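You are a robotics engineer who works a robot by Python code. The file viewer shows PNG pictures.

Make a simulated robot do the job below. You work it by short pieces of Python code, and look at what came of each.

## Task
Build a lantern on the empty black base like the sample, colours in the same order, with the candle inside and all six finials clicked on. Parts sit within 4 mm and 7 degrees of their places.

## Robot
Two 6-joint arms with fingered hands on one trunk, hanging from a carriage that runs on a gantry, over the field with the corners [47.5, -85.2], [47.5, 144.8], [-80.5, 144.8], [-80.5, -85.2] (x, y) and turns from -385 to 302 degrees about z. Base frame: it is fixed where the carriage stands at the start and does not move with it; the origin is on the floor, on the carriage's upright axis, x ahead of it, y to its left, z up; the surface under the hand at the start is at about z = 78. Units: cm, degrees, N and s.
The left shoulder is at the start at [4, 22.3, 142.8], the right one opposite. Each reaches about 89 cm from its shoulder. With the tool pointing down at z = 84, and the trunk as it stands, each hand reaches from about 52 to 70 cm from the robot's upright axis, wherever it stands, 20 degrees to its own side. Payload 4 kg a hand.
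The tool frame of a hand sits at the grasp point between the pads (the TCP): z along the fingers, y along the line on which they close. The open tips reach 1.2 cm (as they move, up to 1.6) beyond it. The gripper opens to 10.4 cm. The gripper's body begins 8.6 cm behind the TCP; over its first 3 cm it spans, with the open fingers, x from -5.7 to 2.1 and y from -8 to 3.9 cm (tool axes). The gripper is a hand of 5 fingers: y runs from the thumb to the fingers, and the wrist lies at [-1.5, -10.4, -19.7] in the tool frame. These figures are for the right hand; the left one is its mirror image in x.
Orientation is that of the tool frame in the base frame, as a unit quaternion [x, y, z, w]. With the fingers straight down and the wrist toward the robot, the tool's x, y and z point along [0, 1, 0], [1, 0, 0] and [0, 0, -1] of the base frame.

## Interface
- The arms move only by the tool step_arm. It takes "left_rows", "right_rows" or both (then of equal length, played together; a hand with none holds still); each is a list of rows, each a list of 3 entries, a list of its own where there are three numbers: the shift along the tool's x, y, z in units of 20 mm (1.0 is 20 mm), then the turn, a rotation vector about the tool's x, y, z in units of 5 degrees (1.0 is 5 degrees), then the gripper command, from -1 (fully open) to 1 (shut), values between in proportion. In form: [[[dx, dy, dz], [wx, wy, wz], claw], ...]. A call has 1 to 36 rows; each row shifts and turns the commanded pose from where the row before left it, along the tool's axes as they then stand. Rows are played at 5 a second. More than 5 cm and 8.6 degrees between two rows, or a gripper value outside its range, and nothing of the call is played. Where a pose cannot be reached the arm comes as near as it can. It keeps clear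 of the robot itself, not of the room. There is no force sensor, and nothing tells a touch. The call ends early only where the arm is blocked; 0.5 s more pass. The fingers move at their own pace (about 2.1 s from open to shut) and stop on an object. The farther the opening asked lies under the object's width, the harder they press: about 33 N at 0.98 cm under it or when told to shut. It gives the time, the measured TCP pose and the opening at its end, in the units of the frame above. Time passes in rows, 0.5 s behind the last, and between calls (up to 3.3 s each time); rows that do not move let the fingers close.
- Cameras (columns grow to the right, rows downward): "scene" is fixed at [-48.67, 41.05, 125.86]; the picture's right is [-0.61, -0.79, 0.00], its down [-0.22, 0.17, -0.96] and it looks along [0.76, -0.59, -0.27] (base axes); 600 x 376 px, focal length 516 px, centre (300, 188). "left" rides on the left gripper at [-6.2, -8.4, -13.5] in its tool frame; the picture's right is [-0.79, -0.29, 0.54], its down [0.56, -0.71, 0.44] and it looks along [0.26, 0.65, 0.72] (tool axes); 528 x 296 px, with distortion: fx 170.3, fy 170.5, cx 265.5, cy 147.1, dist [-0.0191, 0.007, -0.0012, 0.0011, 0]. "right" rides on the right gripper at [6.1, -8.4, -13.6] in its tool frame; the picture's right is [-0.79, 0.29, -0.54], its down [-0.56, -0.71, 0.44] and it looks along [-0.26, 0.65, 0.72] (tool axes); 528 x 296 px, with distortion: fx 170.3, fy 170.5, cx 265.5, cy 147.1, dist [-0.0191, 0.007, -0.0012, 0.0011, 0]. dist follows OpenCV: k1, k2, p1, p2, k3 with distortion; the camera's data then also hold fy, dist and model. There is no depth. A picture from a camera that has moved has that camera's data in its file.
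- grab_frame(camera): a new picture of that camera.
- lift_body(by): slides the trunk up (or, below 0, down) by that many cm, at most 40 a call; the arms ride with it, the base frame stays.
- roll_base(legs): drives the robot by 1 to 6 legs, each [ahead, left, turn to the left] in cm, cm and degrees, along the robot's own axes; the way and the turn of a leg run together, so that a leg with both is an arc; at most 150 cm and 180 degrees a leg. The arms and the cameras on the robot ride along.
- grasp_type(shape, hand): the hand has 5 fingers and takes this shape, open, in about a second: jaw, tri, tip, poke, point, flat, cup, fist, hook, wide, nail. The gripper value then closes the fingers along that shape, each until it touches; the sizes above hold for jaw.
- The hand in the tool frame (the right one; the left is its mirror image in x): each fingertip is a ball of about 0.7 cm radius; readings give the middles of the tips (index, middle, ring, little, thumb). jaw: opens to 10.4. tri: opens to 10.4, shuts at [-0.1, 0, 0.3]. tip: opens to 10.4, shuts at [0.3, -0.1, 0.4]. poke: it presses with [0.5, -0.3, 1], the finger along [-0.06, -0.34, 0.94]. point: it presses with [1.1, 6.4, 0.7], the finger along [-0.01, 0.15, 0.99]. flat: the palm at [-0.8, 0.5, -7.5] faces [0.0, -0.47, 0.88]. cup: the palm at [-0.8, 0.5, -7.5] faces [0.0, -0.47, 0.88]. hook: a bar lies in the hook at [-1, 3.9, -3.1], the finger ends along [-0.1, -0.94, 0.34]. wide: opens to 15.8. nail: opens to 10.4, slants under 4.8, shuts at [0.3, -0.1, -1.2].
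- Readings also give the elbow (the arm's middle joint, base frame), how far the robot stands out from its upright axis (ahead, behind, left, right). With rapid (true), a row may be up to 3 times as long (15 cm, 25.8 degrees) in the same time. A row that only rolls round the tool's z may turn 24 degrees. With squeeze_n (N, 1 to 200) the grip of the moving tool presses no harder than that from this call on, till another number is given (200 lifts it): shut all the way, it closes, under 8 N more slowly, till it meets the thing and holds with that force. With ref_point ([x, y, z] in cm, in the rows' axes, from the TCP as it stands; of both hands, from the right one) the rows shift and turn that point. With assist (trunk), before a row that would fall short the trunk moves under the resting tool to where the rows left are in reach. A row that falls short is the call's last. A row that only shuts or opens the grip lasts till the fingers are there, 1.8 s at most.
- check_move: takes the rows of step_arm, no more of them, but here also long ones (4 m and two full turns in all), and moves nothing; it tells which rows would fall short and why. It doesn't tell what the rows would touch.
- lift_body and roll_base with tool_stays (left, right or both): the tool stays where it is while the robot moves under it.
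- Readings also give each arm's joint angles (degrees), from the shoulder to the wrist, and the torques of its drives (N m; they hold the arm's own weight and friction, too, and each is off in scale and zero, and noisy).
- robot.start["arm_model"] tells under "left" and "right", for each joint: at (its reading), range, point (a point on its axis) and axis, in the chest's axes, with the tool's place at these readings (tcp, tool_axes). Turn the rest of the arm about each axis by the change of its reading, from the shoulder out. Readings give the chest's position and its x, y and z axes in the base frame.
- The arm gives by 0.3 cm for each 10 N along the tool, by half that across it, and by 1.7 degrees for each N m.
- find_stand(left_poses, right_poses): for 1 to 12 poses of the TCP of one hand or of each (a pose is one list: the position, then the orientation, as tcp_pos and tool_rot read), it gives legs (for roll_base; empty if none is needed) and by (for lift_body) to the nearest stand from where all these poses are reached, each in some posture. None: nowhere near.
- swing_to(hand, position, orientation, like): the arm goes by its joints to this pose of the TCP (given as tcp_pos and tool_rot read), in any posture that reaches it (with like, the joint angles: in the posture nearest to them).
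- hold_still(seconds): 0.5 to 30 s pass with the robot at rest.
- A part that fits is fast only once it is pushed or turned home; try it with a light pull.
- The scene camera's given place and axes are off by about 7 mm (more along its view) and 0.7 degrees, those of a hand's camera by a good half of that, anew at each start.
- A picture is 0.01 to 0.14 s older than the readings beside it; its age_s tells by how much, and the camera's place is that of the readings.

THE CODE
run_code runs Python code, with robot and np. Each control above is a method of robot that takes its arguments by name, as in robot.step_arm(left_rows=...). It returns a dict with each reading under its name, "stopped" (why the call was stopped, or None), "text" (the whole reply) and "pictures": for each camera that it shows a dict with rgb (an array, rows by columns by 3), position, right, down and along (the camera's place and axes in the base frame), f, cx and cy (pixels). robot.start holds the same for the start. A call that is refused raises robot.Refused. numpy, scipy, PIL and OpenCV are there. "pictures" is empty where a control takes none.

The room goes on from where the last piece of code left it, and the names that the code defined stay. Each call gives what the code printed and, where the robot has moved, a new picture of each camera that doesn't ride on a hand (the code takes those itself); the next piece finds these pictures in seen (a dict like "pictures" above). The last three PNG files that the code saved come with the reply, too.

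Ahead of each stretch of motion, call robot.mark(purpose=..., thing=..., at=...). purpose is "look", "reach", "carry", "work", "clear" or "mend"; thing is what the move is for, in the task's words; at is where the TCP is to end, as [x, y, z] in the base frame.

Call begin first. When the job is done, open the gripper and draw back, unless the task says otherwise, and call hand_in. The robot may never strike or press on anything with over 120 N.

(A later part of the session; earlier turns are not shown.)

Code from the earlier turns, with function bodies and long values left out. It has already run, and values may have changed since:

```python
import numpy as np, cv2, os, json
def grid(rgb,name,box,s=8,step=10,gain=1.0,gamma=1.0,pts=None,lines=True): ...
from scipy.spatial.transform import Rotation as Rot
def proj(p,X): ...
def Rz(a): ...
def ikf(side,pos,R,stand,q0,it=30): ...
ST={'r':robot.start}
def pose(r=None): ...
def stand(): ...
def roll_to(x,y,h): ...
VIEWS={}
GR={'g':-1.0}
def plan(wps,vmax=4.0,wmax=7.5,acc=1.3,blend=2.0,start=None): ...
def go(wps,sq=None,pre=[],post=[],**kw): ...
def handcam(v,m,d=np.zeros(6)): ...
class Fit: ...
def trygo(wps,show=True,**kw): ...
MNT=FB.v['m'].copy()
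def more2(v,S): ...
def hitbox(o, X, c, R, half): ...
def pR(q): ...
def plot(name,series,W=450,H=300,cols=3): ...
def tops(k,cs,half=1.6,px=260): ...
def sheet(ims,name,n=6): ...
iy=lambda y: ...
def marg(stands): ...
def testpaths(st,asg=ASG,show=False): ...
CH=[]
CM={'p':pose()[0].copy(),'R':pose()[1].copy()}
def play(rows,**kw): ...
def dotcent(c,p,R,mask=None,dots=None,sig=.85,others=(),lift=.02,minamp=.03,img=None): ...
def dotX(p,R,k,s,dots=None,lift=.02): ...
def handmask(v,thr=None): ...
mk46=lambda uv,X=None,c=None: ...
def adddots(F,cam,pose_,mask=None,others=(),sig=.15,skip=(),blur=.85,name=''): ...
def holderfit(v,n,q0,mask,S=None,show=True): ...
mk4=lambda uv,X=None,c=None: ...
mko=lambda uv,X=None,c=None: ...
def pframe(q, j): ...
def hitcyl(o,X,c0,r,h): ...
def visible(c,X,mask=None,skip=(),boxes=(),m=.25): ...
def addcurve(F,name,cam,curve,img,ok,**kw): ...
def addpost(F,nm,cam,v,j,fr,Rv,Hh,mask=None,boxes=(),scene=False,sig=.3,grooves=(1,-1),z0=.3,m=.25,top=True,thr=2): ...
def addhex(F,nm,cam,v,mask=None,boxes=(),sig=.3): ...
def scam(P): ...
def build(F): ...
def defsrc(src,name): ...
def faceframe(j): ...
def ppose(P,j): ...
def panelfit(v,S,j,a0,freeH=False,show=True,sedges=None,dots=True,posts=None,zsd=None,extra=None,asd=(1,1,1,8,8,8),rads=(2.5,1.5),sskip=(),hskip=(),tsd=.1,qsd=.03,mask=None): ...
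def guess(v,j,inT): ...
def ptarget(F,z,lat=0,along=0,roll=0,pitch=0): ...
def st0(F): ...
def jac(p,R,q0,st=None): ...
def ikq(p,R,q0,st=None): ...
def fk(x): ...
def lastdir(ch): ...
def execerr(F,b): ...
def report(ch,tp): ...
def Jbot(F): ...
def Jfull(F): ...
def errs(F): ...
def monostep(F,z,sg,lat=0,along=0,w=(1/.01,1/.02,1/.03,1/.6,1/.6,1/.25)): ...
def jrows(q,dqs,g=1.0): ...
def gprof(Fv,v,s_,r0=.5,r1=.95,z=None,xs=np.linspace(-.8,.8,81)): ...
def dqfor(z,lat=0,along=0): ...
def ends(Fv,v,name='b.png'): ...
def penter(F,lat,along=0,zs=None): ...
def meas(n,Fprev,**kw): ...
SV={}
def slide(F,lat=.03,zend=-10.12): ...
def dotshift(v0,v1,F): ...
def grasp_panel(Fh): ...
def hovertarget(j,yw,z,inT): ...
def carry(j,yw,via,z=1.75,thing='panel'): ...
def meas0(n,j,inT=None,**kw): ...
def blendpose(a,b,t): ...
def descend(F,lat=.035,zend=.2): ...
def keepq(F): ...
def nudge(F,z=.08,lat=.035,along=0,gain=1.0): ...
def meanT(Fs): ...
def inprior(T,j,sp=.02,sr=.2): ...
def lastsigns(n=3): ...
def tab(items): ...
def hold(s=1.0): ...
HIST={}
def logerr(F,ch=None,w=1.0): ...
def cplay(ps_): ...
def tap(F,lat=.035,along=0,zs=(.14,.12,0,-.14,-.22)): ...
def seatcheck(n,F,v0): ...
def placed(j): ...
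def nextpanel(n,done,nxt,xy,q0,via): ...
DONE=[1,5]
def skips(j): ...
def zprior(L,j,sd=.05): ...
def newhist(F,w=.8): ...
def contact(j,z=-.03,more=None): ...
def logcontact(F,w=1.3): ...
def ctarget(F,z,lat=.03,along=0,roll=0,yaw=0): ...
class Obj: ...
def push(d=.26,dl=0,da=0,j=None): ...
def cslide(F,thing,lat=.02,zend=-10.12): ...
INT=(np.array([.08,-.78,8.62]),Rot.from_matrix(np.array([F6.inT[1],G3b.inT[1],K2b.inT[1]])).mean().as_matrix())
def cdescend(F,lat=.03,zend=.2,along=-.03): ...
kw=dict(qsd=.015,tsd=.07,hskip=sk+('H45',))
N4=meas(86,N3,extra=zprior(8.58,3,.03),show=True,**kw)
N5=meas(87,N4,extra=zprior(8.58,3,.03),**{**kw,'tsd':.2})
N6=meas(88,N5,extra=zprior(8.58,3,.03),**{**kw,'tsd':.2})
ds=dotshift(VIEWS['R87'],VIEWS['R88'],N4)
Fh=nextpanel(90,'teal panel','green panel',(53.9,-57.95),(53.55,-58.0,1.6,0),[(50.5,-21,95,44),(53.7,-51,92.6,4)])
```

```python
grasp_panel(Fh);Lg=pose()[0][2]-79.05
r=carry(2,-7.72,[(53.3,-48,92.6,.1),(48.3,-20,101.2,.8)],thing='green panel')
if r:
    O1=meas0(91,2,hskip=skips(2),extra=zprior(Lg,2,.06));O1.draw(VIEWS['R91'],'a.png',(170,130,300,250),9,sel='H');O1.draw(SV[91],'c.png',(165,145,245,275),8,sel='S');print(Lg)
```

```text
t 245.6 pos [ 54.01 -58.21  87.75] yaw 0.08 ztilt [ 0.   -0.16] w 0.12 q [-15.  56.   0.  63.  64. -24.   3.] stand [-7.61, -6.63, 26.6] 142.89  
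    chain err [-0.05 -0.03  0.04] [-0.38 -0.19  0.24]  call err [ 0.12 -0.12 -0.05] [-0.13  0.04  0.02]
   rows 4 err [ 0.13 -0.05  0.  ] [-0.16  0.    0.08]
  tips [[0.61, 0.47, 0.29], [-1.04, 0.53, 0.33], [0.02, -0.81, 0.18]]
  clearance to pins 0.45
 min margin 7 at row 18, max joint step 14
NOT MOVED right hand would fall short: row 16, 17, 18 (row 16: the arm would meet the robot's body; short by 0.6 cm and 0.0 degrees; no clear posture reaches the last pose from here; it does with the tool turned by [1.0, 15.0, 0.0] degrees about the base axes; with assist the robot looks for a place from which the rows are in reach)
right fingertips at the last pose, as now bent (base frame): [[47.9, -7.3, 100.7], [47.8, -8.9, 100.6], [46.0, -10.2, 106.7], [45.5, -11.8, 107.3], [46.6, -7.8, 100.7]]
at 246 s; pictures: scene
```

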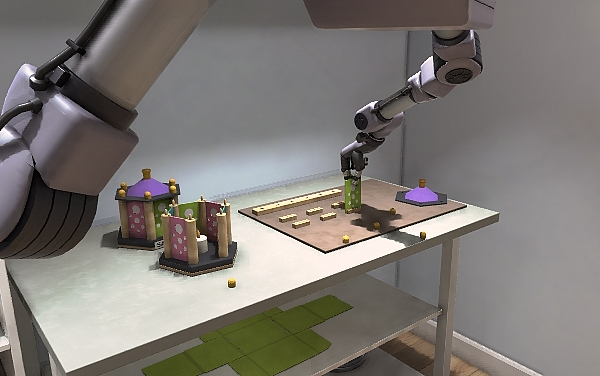

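```python
def checkpose(poses):
    rows=[];p,R=pose()
    for q,Q in poses:
        rows.append([(R.T@(q-p)/2).tolist(),(np.degrees(Rot.from_matrix(R.T@Q).as_rotvec())/5).tolist(),GR['g']]);p,R=q,Q
    return robot.check_move(right_rows=rows)['text'].split('\n')[0]
b=hovertarget(2,-7.72,1.75,INT);p,R=pose()
for dy in (1,2,4,6,8):
    sh=np.array([0,-dy,0]);print(dy,ikf('right',b[0]+sh,b[1],stand(),[7,-15,0,100,-30,-76,27],60)[0].round(),checkpose([(p+[0,0,3.2],R),(np.array([53.3,-48,92.6]),R),(b[0]+[0,-20,0],b[1]),(b[0]+sh,b[1]),(b[0]+sh+[0,0,-6],b[1]),(b[0]+sh+[0,0,-11.9],b[1])]))
print(robot.find_stand(right_poses=[[*map(float,b[0]+[0,0,dz]),*map(float,Rot.from_matrix(b[1]).as_quat())] for dz in (0,-6,-11.9)])['text'])
```

```text
1 [  2. -14.   0. 109. -34. -73.  25.] right hand would fall short: row 4, 5, 6 (row 4: the arm would meet the robot's body; short by 1.5 cm and 0.0 degrees; another posture of the arm reaches the last pose; with assist the robot looks for a place from which the rows are in reach)
2 [  2. -13.   0. 110. -32. -73.  25.] right hand would fall short: row 4 (row 4: the arm would meet the robot's body; short by 0.4 cm and 0.0 degrees; another posture of the arm reaches the last pose; with assist the robot looks for a place from which the rows are in reach)
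4 [  0.  -9.   0. 112. -29. -74.  26.] every row is in reach
6 [ -1.  -5.   0. 114. -26. -76.  27.] every row is in reach
8 [ -3.  -1.   0. 116. -22. -76.  28.] every row is in reach
legs: [[0.0, -7.5, 0.0]]
by: 0.0
at 246 s; pictures: scene
```

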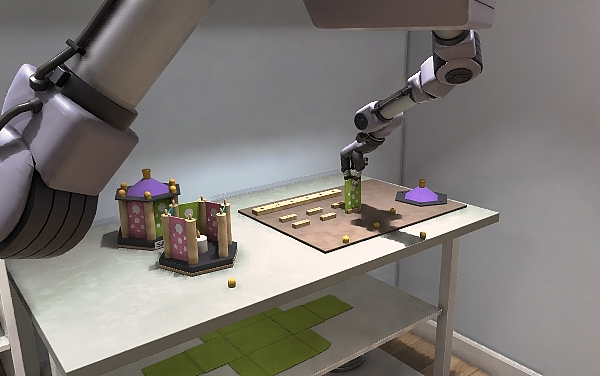

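```python
def croll(x,y,h):
    s0=stand();c0=np.array(ST['r']['chest position']);r=roll_to(x,y,h);s1=stand();dR=Rz(s1[2]-s0[2])
    CM['p']=np.array([s1[0],s1[1],0])+dR@(CM['p']-[s0[0],s0[1],0]);CM['R']=dR@CM['R'];print('    chain err after roll',pose()[0]-CM['p']);return r
p,R=pose();robot.mark(purpose='carry',thing='green panel',at=[47.1,-7.9,89.0])
go([(p+[0,0,3.4],R,1.0)],vmax=2.0)
croll(-7.6,0,26.6)
p,R=pose();b=hovertarget(2,-7.72,1.75,INT)
r=trygo([(np.array([48.3,-20,101.2]),blendpose((p,R),b,.8)[1],1.0),(*b,1.0)],blend=3.0)
if r:
    O1=meas0(91,2,hskip=skips(2),extra=zprior(Lg,2,.06));O1.draw(VIEWS['R91'],'a.png',(170,130,300,250),9,sel='H');O1.draw(SV[91],'c.png',(165,145,245,275),8,sel='S');print(Lg)
```

```text
t 246.8 pos [ 53.98 -58.18  91.25] yaw 0.00 ztilt [-0.41  0.08] w 0.14 q [-24.  62.   0.  70.  62. -22.  14.] stand [-7.61, -6.63, 26.6] 142.89  
    chain err [-0.09  0.02  0.14] [-0.14  0.21  0.16]  call err [-0.03  0.03  0.1 ] [ 0.24  0.41 -0.08]
   rows 4 err [-0.03  0.03  0.1 ] [ 0.24  0.41 -0.08]
t 248.1 pos [ 53.96 -51.65  91.16] yaw 0.00 ztilt [-0.41  0.08] w 0.14 q [-24.  62.   0.  70.  62. -22.  14.] stand [-7.69, -0.32, 26.6] 142.82  
    chain err after roll [-0.03  0.24  0.05]
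 min margin 14 at row 2, max joint step 16
t 251.7 pos [ 47.12  -7.94 100.87] yaw -4.22 ztilt [ 4.73 -1.23] w 0.13 q [ -2.  -4.   0. 115. -25. -76.  27.] stand [-7.69, -0.29, 26.6] 142.82  
    chain err [-0.16  0.14  0.09] [-0.05  0.15  0.16]  call err [-0.05 -0.11  0.12] [ 0.08 -0.06  0.  ]
   rows 16 err [-0.05 -0.11  0.12] [ 0.08 -0.06  0.  ]
  H23 n11 -0.03/0.16; H45 n2 0.18/0.02; H04 n12 -0.12/0.22; H26 n8 -0.11/0.08; S23 n12 0.02/0.31; S04 n10 0.09/0.14; S26 n8 0.10/0.19; Hh0 n2 -0.01/0.00; Hh3 n4 0.04/0.05; Hp2s9 n10 -0.14/0.36; Hp2s4 n10 0.21/0.31; Hp2t-1 n2 0.02/0.02; Hp2f n5 0.09/0.04; Sp2s9 n10 -0.00/0.27; Sp2s3 n8 0.08/0.28; Sp2f n5 0.45/0.16; Hp3s6 n6 -0.22/0.45; Hp3s1 n9 0.33/0.12; Hp3g1 n7 0.02/0.34; Hp3t1 n2 0.08/0.02; Hp3o n3 -0.02/0.09; Hp3f n3 -0.20/0.40; Sp3s7 n10 -0.06/0.20; Sp3s1 n9 -0.23/0.25; Sp3f n3 0.08/0.28
  dots [1, 2, 3, 4, 5, 6] [-0.    0.08  0.23  0.02  0.02  0.04  0.21 -0.01 -0.    0.1  -0.03  0.05]
   d [-0.01 -0.03 -0.05 -0.14  0.09 -0.03] +- [0.04 0.03 0.04 0.08 0.09 0.11]
   a [ 0.16  0.08  1.73 -0.18 -0.5  -3.94] +- [0.03 0.02 0.03 0.17 0.19 0.3 ]
   q2 [ 0.02 -0.    1.55 -0.01 -0.  ] +- [0.02 0.02 1.39 0.09 0.09]
   q3 [ 0.03 -0.01  0.42 -0.   -0.04] +- [0.02 0.02 1.22 0.09 0.09]
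  grooves x [[-0.03, -0.04, -0.05], [-0.02, -0.02, -0.02]] bottoms y [-3.15  3.15] | corners [[-0.05, -2.97, 1.73], [0.37, 3.13, 1.72]]
  ERR lat,along,z [0.19 0.08 1.74] rot [-0.19 -0.5  -3.73] in tool [ 0.1  -0.88  8.7 ] [-0.02  0.09 -1.  ]
  bottom - chain [ 0.24 -0.11  0.03] torques [6.03, 0.3, 0.61, 9.2, -0.88, 1.18, 0.06]
8.700000000000003
at 252 s; pictures: scene, b.png, a.png, c.png
```

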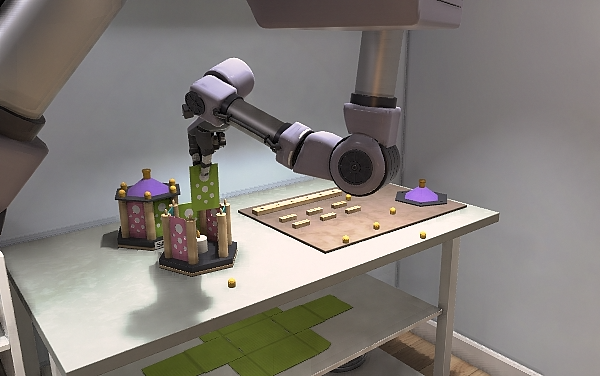

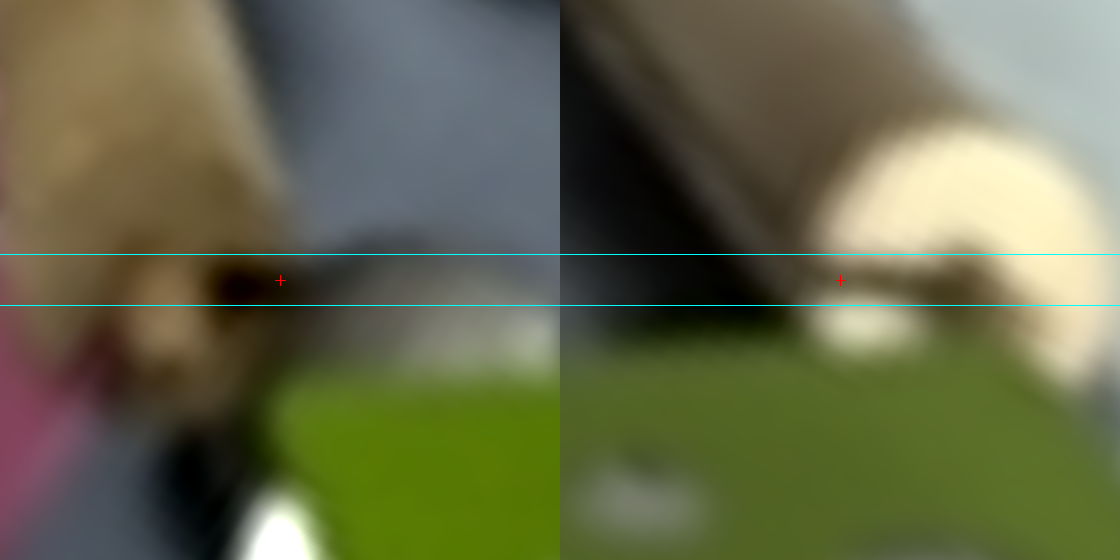

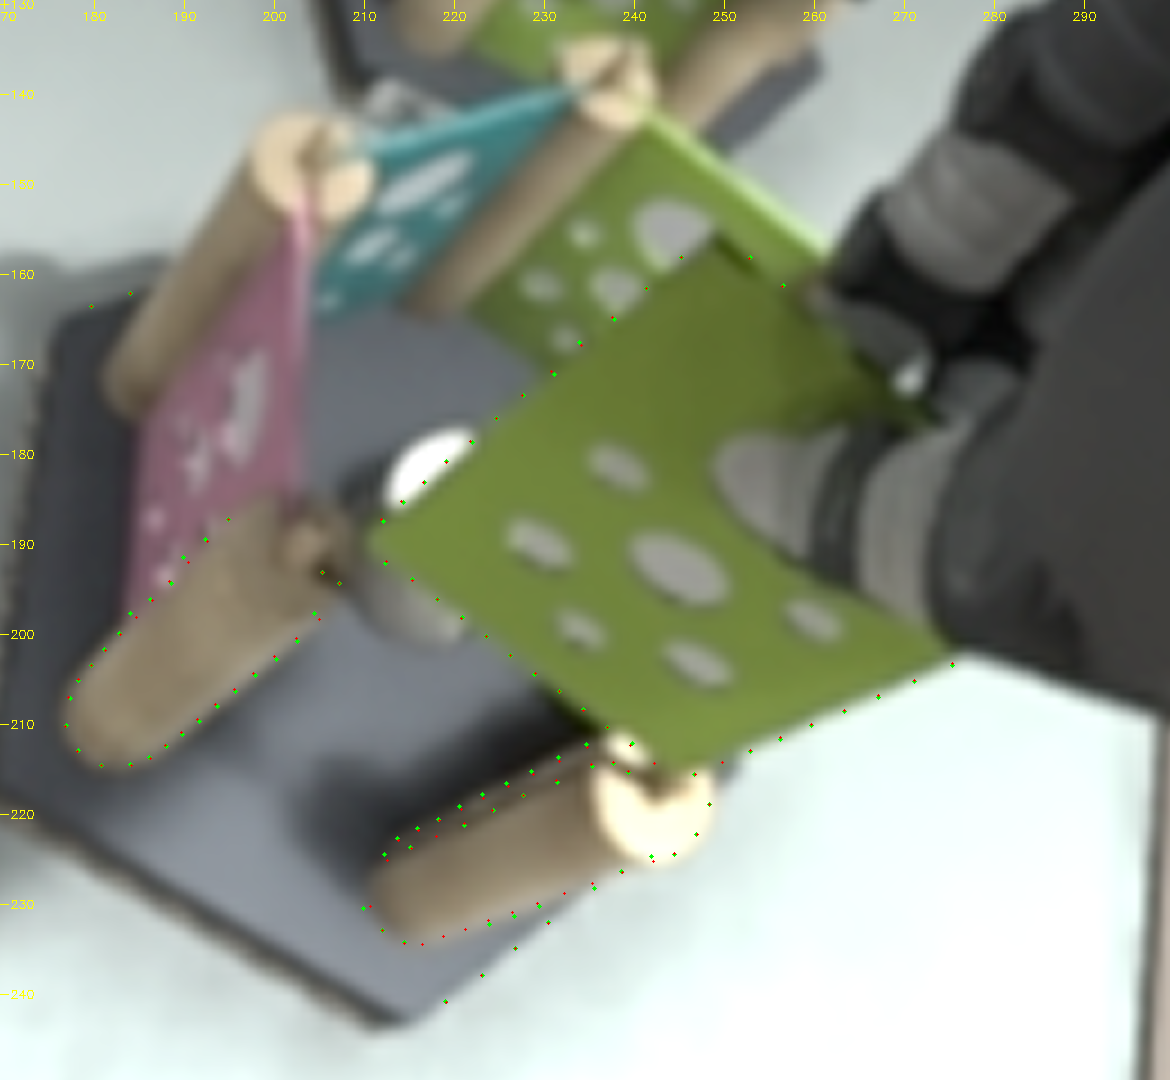

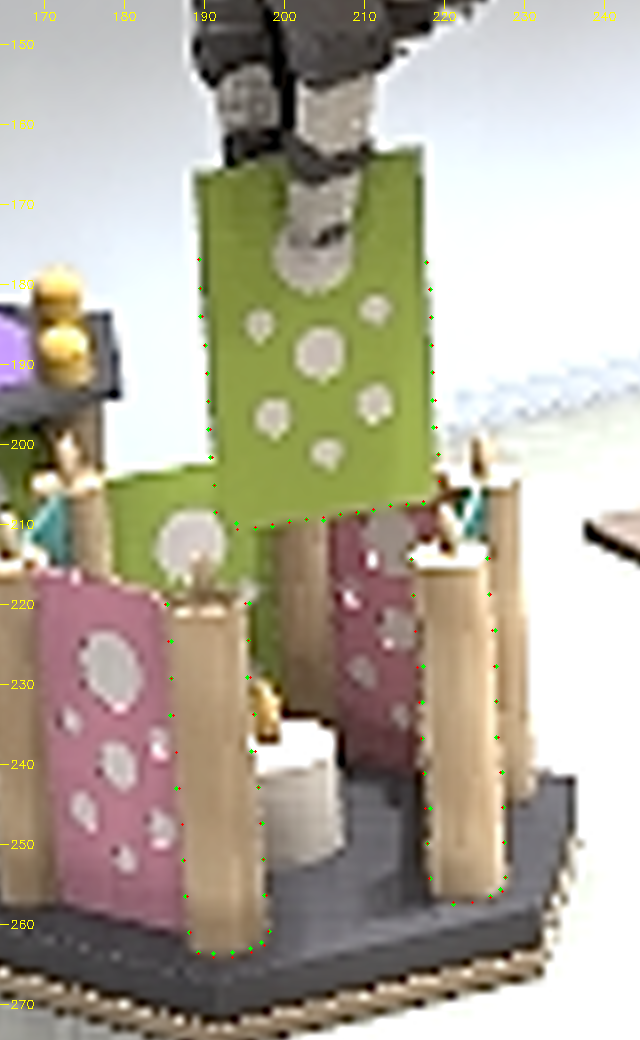

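```python
GB=np.array([-.13,.10,-.03]);keepq(O1);newhist(O1,1.5);HIST[2][0][2][:]=1
z0=errs(O1)[2];a=ctarget(O1,1.6,-.02,.03);c0=(CM['p'].copy(),CM['R'].copy())
cplay([blendpose(c0,a,t) for t in (.3,.7,.97)]+[ctarget(O1,z,-.02,.03) for z in (1.35,.95,.55,.32,.22)])
kw=dict(qsd=.015,tsd=.07,hskip=skips(2)+('Hp3s1',))
O2=meas(92,O1,extra=zprior(8.7,2,.03),show=True,**kw);print(dotshift(VIEWS['R91'],VIEWS['R92'],O1));logerr(O2,w=2)
```

```text
hist [array([ 0.14, -0.08, -0.03]), array([ 0.24, -0.11,  0.03])]
t 253.6 pos [47.3  -7.58 99.27] yaw -0.41 ztilt [ 5.18 -1.15] w 0.1 q [ -3.  -3.   0. 113. -22. -72.  25.] stand [-7.69, -0.29, 26.6] 142.82  
    chain err [-0.09  0.41 -0.02] [-0.05  0.23  0.2 ]  call err [ 0.08  0.28 -0.11] [0.   0.08 0.04]
  H23 n11 0.01/0.27; H45 n2 0.15/0.03; H04 n9 0.02/0.35; H26 n3 -0.02/0.08; S23 n11 0.04/0.30; S04 n9 -0.03/0.17; S26 n6 -0.17/0.30; Hh0 n2 -0.25/0.13; Hh3 n4 0.12/0.04; Hp2s9 n9 -0.18/0.09; Hp2s4 n8 0.15/0.44; Hp2t-1 n2 -0.21/0.03; Hp2f n5 0.17/0.07; Sp2s9 n10 0.05/0.25; Sp2s3 n8 0.17/0.24; Sp2f n5 0.45/0.18; Hp3s7 n8 -0.22/0.27; Hp3g1 n7 0.21/0.35; Hp3o n2 0.07/0.03; Hp3f n3 -0.15/0.34; Sp3s7 n10 -0.01/0.20; Sp3s1 n8 -0.18/0.25; Sp3f n4 0.30/0.45
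  dots [1, 2, 3, 4, 5, 6] [ 0.01  0.03  0.18  0.03  0.07 -0.03  0.1  -0.01 -0.05 -0.07 -0.06  0.02]
   d [ 0.06 -0.12  0.01 -0.16  0.04 -0.01] +- [0.03 0.03 0.03 0.08 0.1  0.11]
   a [-0.18  0.02  0.2   0.74  0.07 -1.79] +- [0.03 0.02 0.03 0.2  0.18 0.32]
   q2 [ 0.02 -0.    0.71  0.01 -0.04] +- [0.01 0.01 1.38 0.07 0.07]
   q3 [ 0.02 -0.02 -0.38  0.   -0.05] +- [0.01 0.01 1.3  0.07 0.07]
  grooves x [[-0.02, -0.02, -0.02], [-0.02, -0.02, -0.02]] bottoms y [-3.14  3.16] | corners [[-0.27, -3.04, 0.16], [-0.08, 3.07, 0.24]]
  ERR lat,along,z [-0.16  0.01  0.21] rot [ 0.74  0.07 -1.78] in tool [-0.   -0.87  8.7 ] [-0.01  0.09 -1.  ]
  bottom - chain [ 0.1  -0.21 -0.01] torques [6.7, 0.03, 0.47, 9.13, -0.99, 1.25, 0.07]
{1: [0.32, 0.11], 2: [0.46, -0.22], 3: [0.12, 0.39], 4: [0.67, -0.08], 5: [0.41, 0.5], 6: [0.57, 0.22]}
at 254 s; pictures: scene, b.png
```

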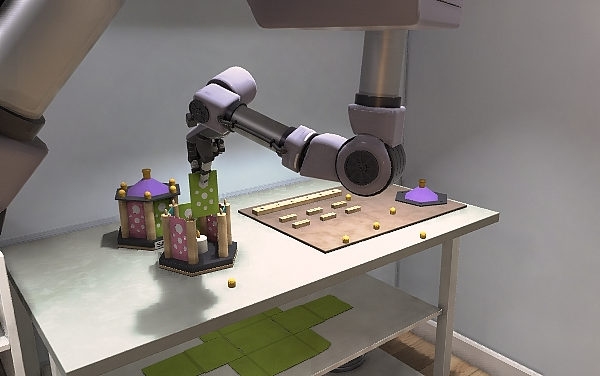

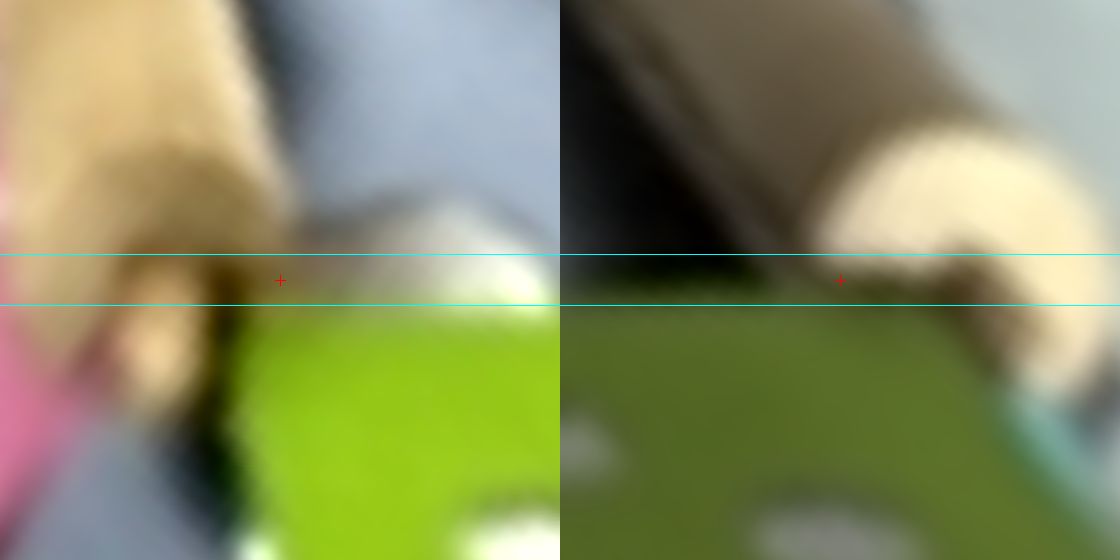

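```python
a=ctarget(O2,.14,-.02,0);c0=(CM['p'].copy(),CM['R'].copy())
cplay([blendpose(c0,a,t) for t in (.35,.8,1,1)])
O3=meas(93,O2,extra=zprior(8.7,2,.03),show=True,**kw);print(dotshift(VIEWS['R92'],VIEWS['R93'],O2),VIEWS['R93']['tips'][[0,1,4]].tolist());logerr(O3,w=2)
```

```text
t 254.5 pos [47.21 -7.69 99.17] yaw 1.38 ztilt [ 5.18 -0.42] w 0.09 q [ -4.  -2.   0. 114. -19. -72.  24.] stand [-7.69, -0.29, 26.6] 142.82  
    chain err [-0.1   0.33 -0.04] [-0.19  0.24  0.17]  call err [-0.01 -0.08 -0.02] [-0.14  0.01 -0.03]
  H23 n10 -0.01/0.11; H45 n2 0.14/0.03; H04 n10 -0.06/0.17; H26 n8 -0.16/0.47; S23 n10 0.02/0.20; S04 n8 0.07/0.16; S26 n8 -0.05/0.37; Hh0 n2 -0.20/0.10; Hh3 n5 0.04/0.05; Hp2s4 n8 0.18/0.30; Hp2f n5 0.20/0.11; Sp2s9 n10 -0.06/0.26; Sp2s3 n8 0.08/0.29; Sp2f n5 0.39/0.15; Hp3s7 n7 -0.29/0.26; Hp3g1 n5 0.25/0.46; Hp3o n2 0.14/0.00; Hp3f n3 -0.07/0.18; Sp3s7 n10 -0.00/0.20; Sp3s1 n8 -0.18/0.25; Sp3f n4 0.30/0.45
  dots [1, 2, 3, 4, 5, 6] [-0.01  0.05  0.17  0.    0.06 -0.    0.14 -0.01 -0.06 -0.   -0.05  0.04]
   d [ 0.03 -0.13 -0.03 -0.13  0.04  0.04] +- [0.04 0.03 0.03 0.09 0.1  0.11]
   a [-0.11  0.02  0.03  0.14 -0.01  0.  ] +- [0.03 0.02 0.03 0.2  0.18 0.33]
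   q2 [ 0.03  0.01  1.55 -0.04  0.  ] +- [0.01 0.01 1.5  0.07 0.07]
   q3 [ 0.02 -0.02 -0.05  0.   -0.05] +- [0.01 0.01 1.36 0.07 0.07]
  grooves x [[-0.04, -0.04, -0.05], [-0.01, -0.01, -0.01]] bottoms y [-3.16  3.16] | corners [[-0.11, -3.04, 0.03], [-0.11, 3.07, 0.04]]
  ERR lat,along,z [-0.09  0.02  0.05] rot [ 0.14 -0.01  0.34] in tool [-0.01 -0.87  8.69] [-0.01  0.09 -1.  ]
  bottom - chain [ 0.08 -0.15 -0.1 ] torques [5.66, 1.45, 0.59, 9.51, -0.88, 1.19, 0.06]
{1: [0.03, 0.01], 2: [0.0, 0.07], 3: [0.02, 0.01], 4: [-0.03, 0.02], 5: [0.03, -0.02], 6: [0.01, -0.0]} [[0.66, 0.64, 0.33], [-1.02, 0.44, 0.32], [-0.03, -0.7, 0.19]]
at 255 s; pictures: scene, b.png
```

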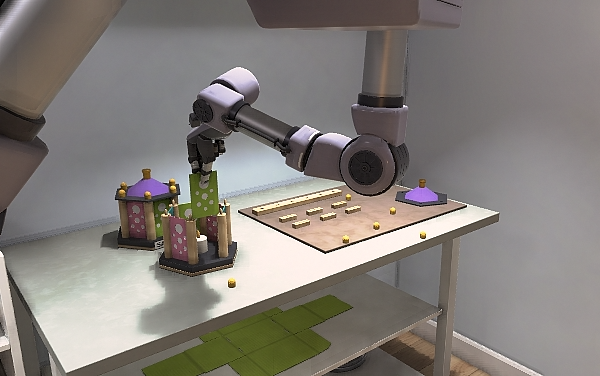

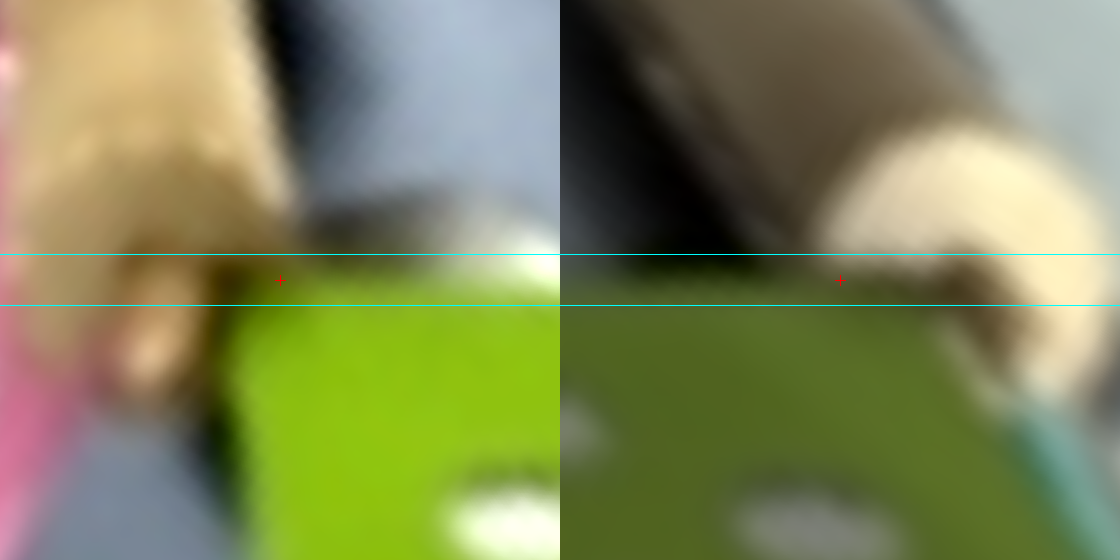

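```python
HIST[2][0][2][:]=.5;HIST[2][1][2][:]=.5;O3.gyaw=-.15;O3.mid=(O1.mid+O2.mid+O3.mid)/3
tap(O3,lat=-.015,zs=(.13,.09,-.05,-.16))
O4=meas(94,O3,extra=zprior(8.7,2,.03),**{**kw,'tsd':.2});print(dotshift(VIEWS['R93'],VIEWS['R94'],O2))
```

```text
t 255.6 pos [47.18 -7.73 99.17] yaw 1.38 ztilt [ 5.18 -0.42] w 0.0 q [ -4.  -2.   0. 114. -20. -71.  24.] stand [-7.69, -0.29, 26.6] 142.82  
    chain err [-0.09  0.3   0.22] [-0.29  0.24  0.29]  call err [ 0.01 -0.03  0.26] [-0.1  -0.01  0.12]
  grooves x [[-0.04, -0.05, -0.06], [-0.0, -0.01, -0.01]] bottoms y [-3.24  3.18] | corners [[0.08, -3.23, -0.01], [-0.0, 2.87, -0.19]]
  ERR lat,along,z [ 0.07 -0.15 -0.09] rot [-1.68 -0.56  1.28] in tool [ 0.26 -0.87  8.7 ] [-0.04  0.1  -0.99]
  bottom - chain [ 0.15 -0.09  0.05] torques [5.58, 1.46, 0.56, 8.68, -0.66, 0.82, 0.07]
{1: [-0.7, -0.58], 2: [-0.32, -0.43], 3: [-0.56, -0.48], 4: [-1.05, -0.75], 5: [-1.25, -0.84], 6: [-1.26, -0.88]}
at 256 s; pictures: scene, b.png
```

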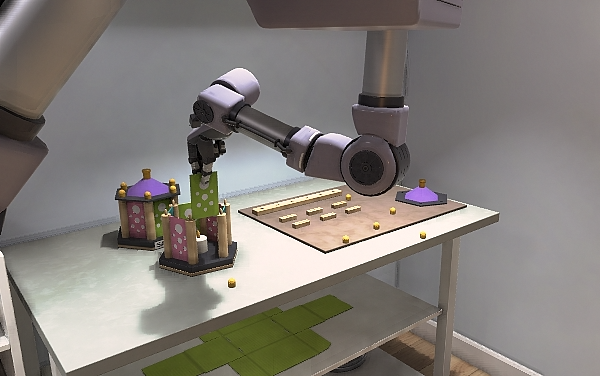

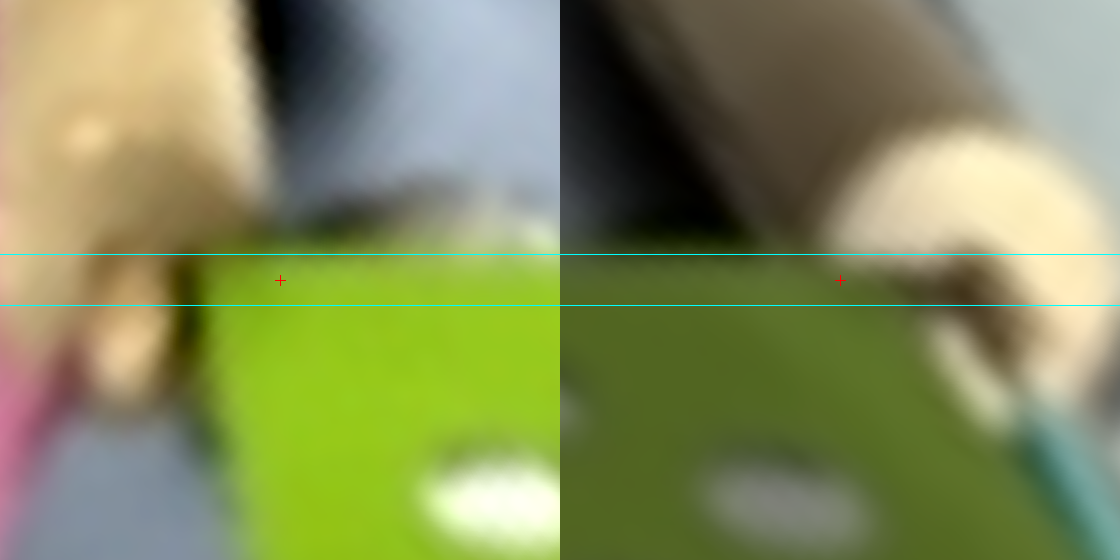

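```python
import inspect
print(CM)
print(pose())
```

```text
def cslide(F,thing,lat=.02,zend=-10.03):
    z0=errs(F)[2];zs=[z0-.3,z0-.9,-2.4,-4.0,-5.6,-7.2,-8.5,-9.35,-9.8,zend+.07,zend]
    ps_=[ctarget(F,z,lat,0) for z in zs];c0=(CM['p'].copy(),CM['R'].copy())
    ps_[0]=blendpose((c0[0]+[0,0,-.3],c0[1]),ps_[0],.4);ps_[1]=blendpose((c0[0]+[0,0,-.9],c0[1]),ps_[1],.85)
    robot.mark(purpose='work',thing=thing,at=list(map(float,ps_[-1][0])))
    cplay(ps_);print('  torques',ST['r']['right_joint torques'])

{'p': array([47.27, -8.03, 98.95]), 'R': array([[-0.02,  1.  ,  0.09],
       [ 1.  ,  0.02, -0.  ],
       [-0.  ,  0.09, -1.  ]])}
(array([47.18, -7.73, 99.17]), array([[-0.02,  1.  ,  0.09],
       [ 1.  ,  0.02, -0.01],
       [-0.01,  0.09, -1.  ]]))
at 256 s; pictures: none, as the robot has not moved
```

```python
print(errs(O4),errs(O3));print(O4.inT[0],O3.inT[0]);print(HIST[2]);print(kw)
Km=Obj();Km.j=2;Km.mid=O3.mid.copy();Km.gyaw=O3.gyaw;Km.inT=blendpose(O4.inT,O3.inT,.5)
a=ctarget(Km,0.0,-0.03,.03,-3.2);c0=(CM['p'].copy(),CM['R'].copy())
print(a[0]-c0[0],np.degrees(Rot.from_matrix(a[1]@c0[1].T).as_rotvec()))
print(faceframe(2))
```

```text
[ 0.07 -0.15 -0.09 -1.68 -0.56  1.28] [-0.09  0.01  0.05  0.14 -0.01  0.15]
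[ 0.26 -0.87  8.7 ] [-0.01 -0.87  8.69]
[(array([ 0.14, -0.08, -0.03]), array([-0.2 ,  0.12,  0.  ]), array([0.5, 0.5, 0.5])), (array([ 0.24, -0.11,  0.03]), array([-0.22,  0.2 ,  0.09]), array([0.5, 0.5, 0.5])), (array([ 0.1 , -0.21, -0.01]), array([-0.27,  0.23,  0.15]), array([2., 2., 2.])), (array([ 0.08, -0.15, -0.1 ]), array([-0.31,  0.27,  0.17]), array([2., 2., 2.]))]
{'qsd': 0.015, 'tsd': 0.07, 'hskip': ('Hp2g1', 'Hp2t1', 'Sp2g1', 'Sp2t1', 'Hp3g-1', 'Hp3t-1', 'Sp3g-1', 'Sp3t-1', 'Hp3s1')}
[-0.08 -0.51  0.16] [ 2.24 -0.6  -0.39]
(array([47.1 , -7.89, 90.35]), array([[-0.99, -0.13,  0.  ],
       [ 0.13, -0.99,  0.  ],
       [ 0.  ,  0.  ,  1.  ]]))
at 256 s; pictures: none, as the robot has not moved
```

```python
robot.mark(purpose='mend',thing='green panel',at=list(map(float,a[0])))
cplay([blendpose(c0,a,.35),blendpose(c0,a,.8),a,a])
O5=meas(95,Km,extra=zprior(8.7,2,.03),**{**kw,'tsd':.4})
print(O5.v['q2'],O5.v['q3'])
```

```text
t 256.6 pos [47.11 -8.21 99.25] yaw 0.81 ztilt [6.05 2.07] w 0.0 q [ -6.   0.   0. 116. -17. -70.  27.] stand [-7.69, -0.29, 26.6] 142.82  
    chain err [-0.08  0.33  0.14] [ 0.01 -0.04  0.24]  call err [ 0.01  0.02 -0.08] [ 0.3  -0.28 -0.05]
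  grooves x [[-0.02, -0.03, -0.04], [0.0, 0.0, 0.01]] bottoms y [-3.2   3.17] | corners [[-0.09, -2.96, 0.17], [-0.07, 3.15, -0.11]]
  ERR lat,along,z [-0.07  0.11  0.04] rot [-2.7   0.32  0.17] in tool [ 0.03 -0.9   8.7 ] [-0.01  0.09 -0.99]
  bottom - chain [ 0.07 -0.2   0.01] torques [5.48, 1.82, 0.55, 9.71, -0.87, 1.33, 0.1]
[ 0.02  0.01  1.55 -0.31 -0.04] [ 0.02 -0.02  0.42  0.03 -0.11]
at 257 s; pictures: scene, b.png
```

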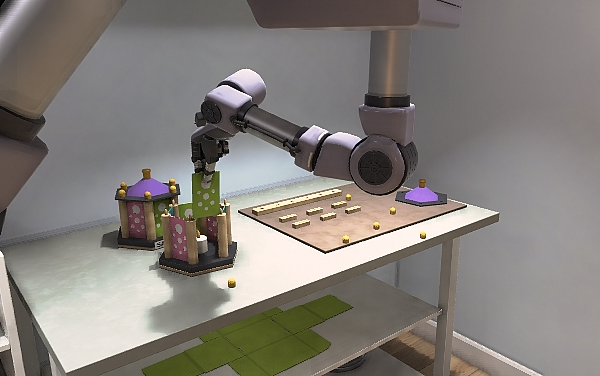

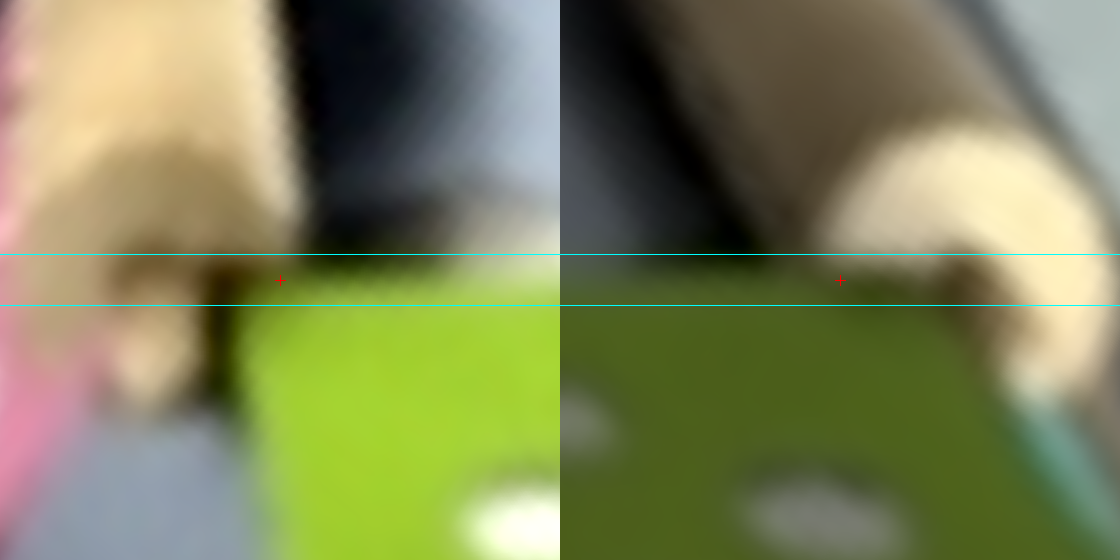

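```python
robot.mark(purpose='work',thing='green panel',at=list(map(float,CM['p']+[0,0,-.36])))
push(.38,.045,-.08,2)
O6=meas(96,O5,extra=zprior(8.7,2,.03),**{**kw,'tsd':.4})
print(O6.v['q2'],O6.v['q3'],dotshift(VIEWS['R95'],VIEWS['R96'],O5))
```

```text
t 257.2 pos [47.13 -8.3  98.92] yaw 0.81 ztilt [6.05 2.07] w 0.0 q [ -6.   0.   0. 115. -17. -69.  27.] stand [-7.69, -0.29, 26.6] 142.82  
    chain err [-0.03  0.15  0.19] [ 0.01 -0.04  0.24]  call err [ 0.05 -0.18  0.05] [0. 0. 0.]
  grooves x [[-0.03, -0.04, -0.05], [-0.01, -0.0, -0.0]] bottoms y [-3.19  3.17] | corners [[-0.04, -3.02, -0.16], [-0.08, 3.08, -0.46]]
  ERR lat,along,z [-0.04  0.04 -0.3 ] rot [-2.82  0.46  0.73] in tool [ 0.03 -0.86  8.71] [-0.02  0.09 -1.  ]
  bottom - chain [ 0.08 -0.18  0.06] torques [5.22, 0.93, 0.39, 8.78, -0.96, 1.3, 0.06]
[ 0.03  0.    1.55 -0.24  0.02] [ 0.02 -0.02  0.42  0.03 -0.06] {1: [0.05, -0.07], 2: [-0.0, -0.08], 3: [0.12, -0.13], 4: [0.2, -0.06], 5: [0.14, -0.21], 6: [0.19, -0.15]}
at 257 s; pictures: scene, b.png
```

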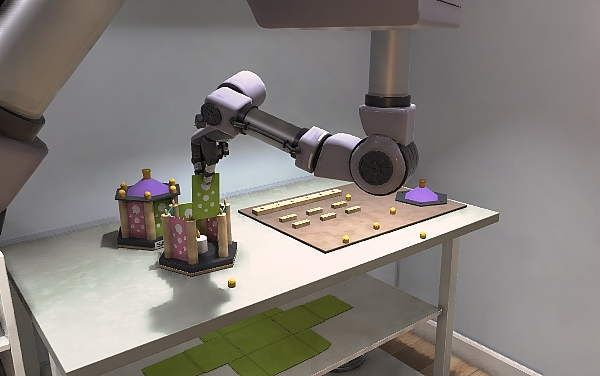

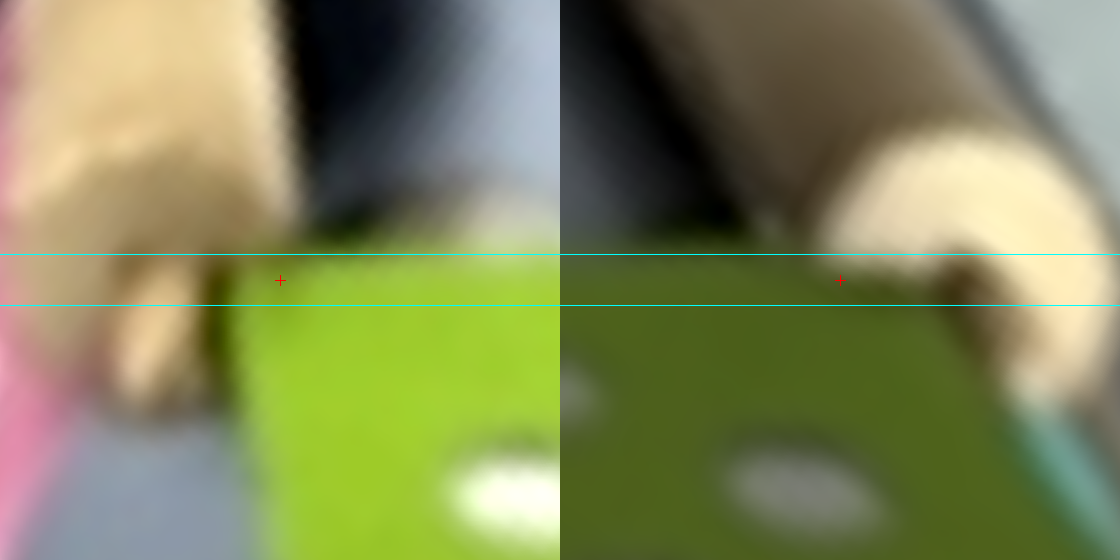

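```python
logerr(O5,CH[-2],1.0);logerr(O6,CH[-1],1.0)
O6.mid=O3.mid.copy();O6.gyaw=O3.gyaw
cslide(O6,'green panel',lat=-.01)
seatcheck(97,O6,VIEWS['R96'])
```

```text
t 259.8 pos [47.24 -7.83 89.15] yaw 0.57 ztilt [ 5.34 -0.46] w 0.08 q [ -7.  -1.   0.  97. -23. -53.  33.] stand [-7.69, -0.29, 26.6] 142.82  
    chain err [-0.01  0.18  0.08] [0.15 0.01 0.34]  call err [ 0.01  0.03 -0.12] [0.14 0.05 0.11]
  torques [5.42, 1.62, 0.38, 9.28, -0.96, 1.15, 0.07]
  bottom z by reading 0.06 {1: [-0.08, 0.03], 2: [-0.07, -0.13], 3: [-0.12, 0.2], 4: [-0.24, 0.0], 5: [-0.25, 0.27], 6: [-0.29, 0.22]}
at 260 s; pictures: scene, a.png, c.png
```

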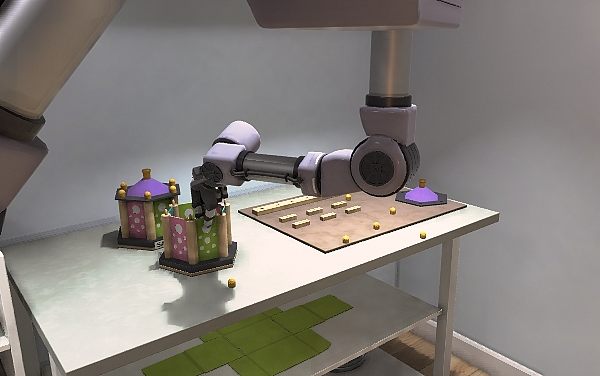

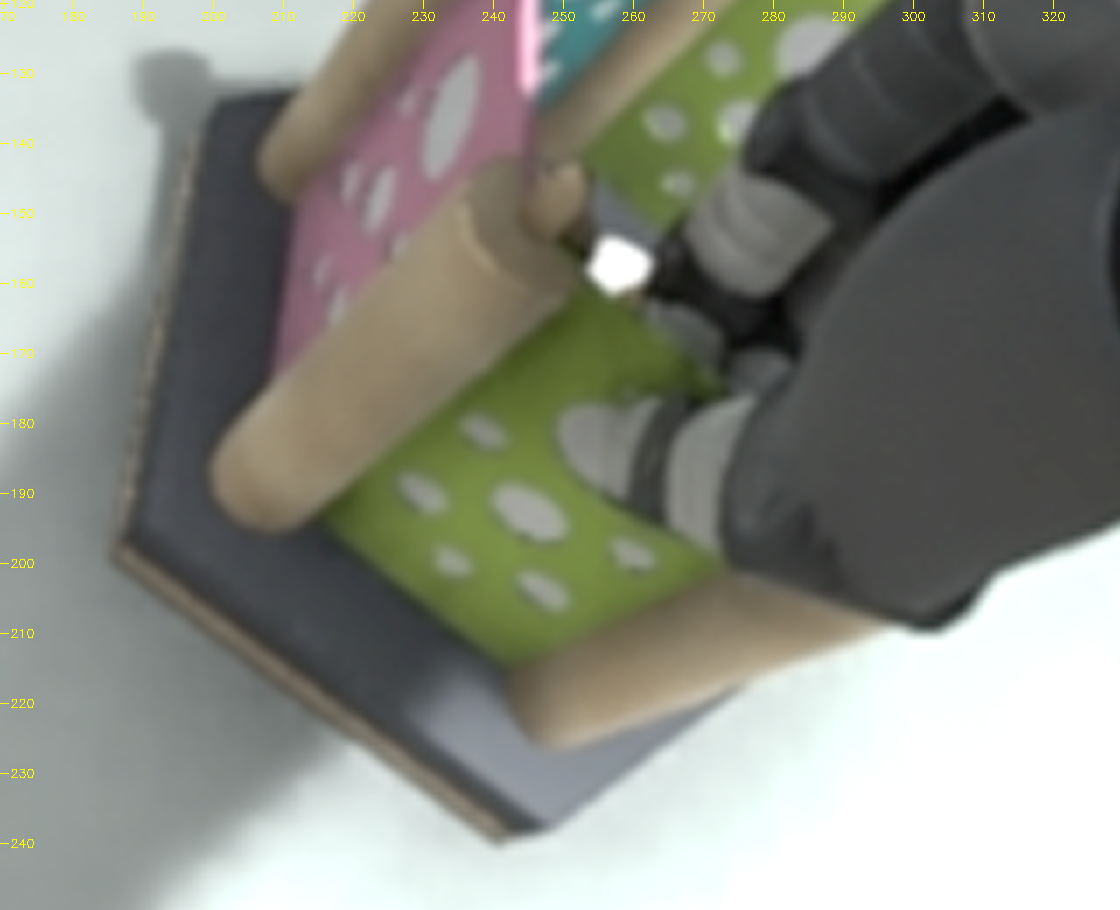

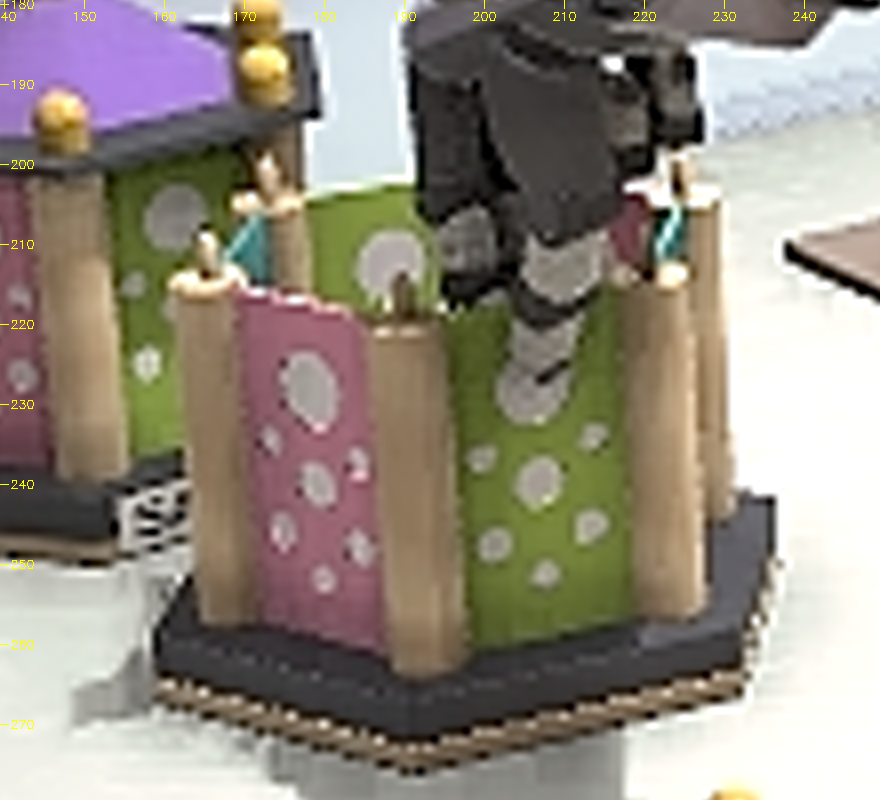

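```python
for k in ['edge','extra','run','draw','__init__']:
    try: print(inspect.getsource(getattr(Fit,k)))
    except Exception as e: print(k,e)
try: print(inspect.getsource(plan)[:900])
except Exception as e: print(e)
RC=np.array([49.55,-84.0,81.5])
ims=[]
for n,v in VIEWS.items():
    c=handcam(v,MNT);d=RC-c['position']
    if d@c['along']<5: continue
    uv=proj(c,RC)
    if 15<uv[0]<513 and 15<uv[1]<281: print(n,uv.round(0),'dist %.0f'%np.linalg.norm(d),c['position'].round(0))
S=SV[97]
grid(S['rgb'],'a.png',(385,165,460,215),s=14,gain=1.1,gamma=.8,lines=False)
grid(S['rgb'],'b.png',(105,160,190,215),s=13,gain=1.1,gamma=.8,lines=False)
```

```text
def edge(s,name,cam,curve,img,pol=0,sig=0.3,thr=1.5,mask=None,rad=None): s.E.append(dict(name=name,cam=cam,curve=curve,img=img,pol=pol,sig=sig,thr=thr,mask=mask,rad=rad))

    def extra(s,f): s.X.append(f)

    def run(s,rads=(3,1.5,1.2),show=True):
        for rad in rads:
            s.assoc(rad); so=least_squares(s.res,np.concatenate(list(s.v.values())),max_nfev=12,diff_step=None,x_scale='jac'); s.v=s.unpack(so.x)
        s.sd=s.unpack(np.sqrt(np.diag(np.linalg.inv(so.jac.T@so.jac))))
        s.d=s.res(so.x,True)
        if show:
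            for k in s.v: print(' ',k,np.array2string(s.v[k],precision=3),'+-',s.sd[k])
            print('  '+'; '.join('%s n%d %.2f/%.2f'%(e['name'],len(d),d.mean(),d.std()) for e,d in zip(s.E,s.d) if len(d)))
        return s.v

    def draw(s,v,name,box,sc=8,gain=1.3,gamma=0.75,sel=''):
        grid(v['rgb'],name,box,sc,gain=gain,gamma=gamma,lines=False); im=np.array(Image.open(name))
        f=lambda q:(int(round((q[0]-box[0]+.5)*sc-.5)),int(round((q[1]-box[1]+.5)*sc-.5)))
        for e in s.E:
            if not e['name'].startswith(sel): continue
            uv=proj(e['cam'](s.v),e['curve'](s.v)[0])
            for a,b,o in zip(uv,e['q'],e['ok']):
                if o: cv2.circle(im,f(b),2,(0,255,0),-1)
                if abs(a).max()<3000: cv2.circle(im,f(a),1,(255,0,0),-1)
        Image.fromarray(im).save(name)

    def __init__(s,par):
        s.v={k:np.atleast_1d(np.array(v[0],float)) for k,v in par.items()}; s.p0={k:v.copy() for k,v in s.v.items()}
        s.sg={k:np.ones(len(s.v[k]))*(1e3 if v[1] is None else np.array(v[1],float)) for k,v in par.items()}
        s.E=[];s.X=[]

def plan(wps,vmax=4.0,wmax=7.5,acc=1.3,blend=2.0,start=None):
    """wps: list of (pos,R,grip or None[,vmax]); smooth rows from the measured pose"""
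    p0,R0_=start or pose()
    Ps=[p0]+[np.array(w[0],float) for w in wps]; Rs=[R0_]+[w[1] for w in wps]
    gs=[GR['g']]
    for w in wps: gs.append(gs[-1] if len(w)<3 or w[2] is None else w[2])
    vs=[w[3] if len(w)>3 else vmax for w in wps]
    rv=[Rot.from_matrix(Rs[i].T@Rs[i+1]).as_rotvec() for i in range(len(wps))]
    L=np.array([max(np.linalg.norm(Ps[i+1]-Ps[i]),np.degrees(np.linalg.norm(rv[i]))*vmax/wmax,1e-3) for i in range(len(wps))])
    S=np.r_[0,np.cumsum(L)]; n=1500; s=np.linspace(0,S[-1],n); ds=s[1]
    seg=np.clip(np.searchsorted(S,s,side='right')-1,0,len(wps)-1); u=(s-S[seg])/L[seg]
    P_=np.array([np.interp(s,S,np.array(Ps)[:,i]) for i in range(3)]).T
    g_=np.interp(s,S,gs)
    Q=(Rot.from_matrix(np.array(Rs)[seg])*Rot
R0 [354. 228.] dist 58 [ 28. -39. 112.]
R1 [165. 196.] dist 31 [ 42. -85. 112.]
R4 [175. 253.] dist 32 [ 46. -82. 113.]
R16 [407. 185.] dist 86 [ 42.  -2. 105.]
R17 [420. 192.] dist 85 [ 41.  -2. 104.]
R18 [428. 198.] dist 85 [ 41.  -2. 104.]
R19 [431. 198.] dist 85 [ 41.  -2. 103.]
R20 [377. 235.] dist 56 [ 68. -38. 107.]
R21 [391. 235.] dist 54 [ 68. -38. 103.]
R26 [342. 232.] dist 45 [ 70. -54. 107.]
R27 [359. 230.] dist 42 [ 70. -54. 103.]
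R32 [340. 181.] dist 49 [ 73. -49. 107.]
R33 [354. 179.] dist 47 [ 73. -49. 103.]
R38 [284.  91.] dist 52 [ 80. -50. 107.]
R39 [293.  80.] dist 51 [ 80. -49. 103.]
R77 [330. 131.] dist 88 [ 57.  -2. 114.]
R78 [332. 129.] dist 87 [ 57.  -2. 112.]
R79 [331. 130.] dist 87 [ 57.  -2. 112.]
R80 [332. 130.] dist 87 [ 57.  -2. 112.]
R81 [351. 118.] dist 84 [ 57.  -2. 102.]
at 260 s; pictures: a.png, b.png
```

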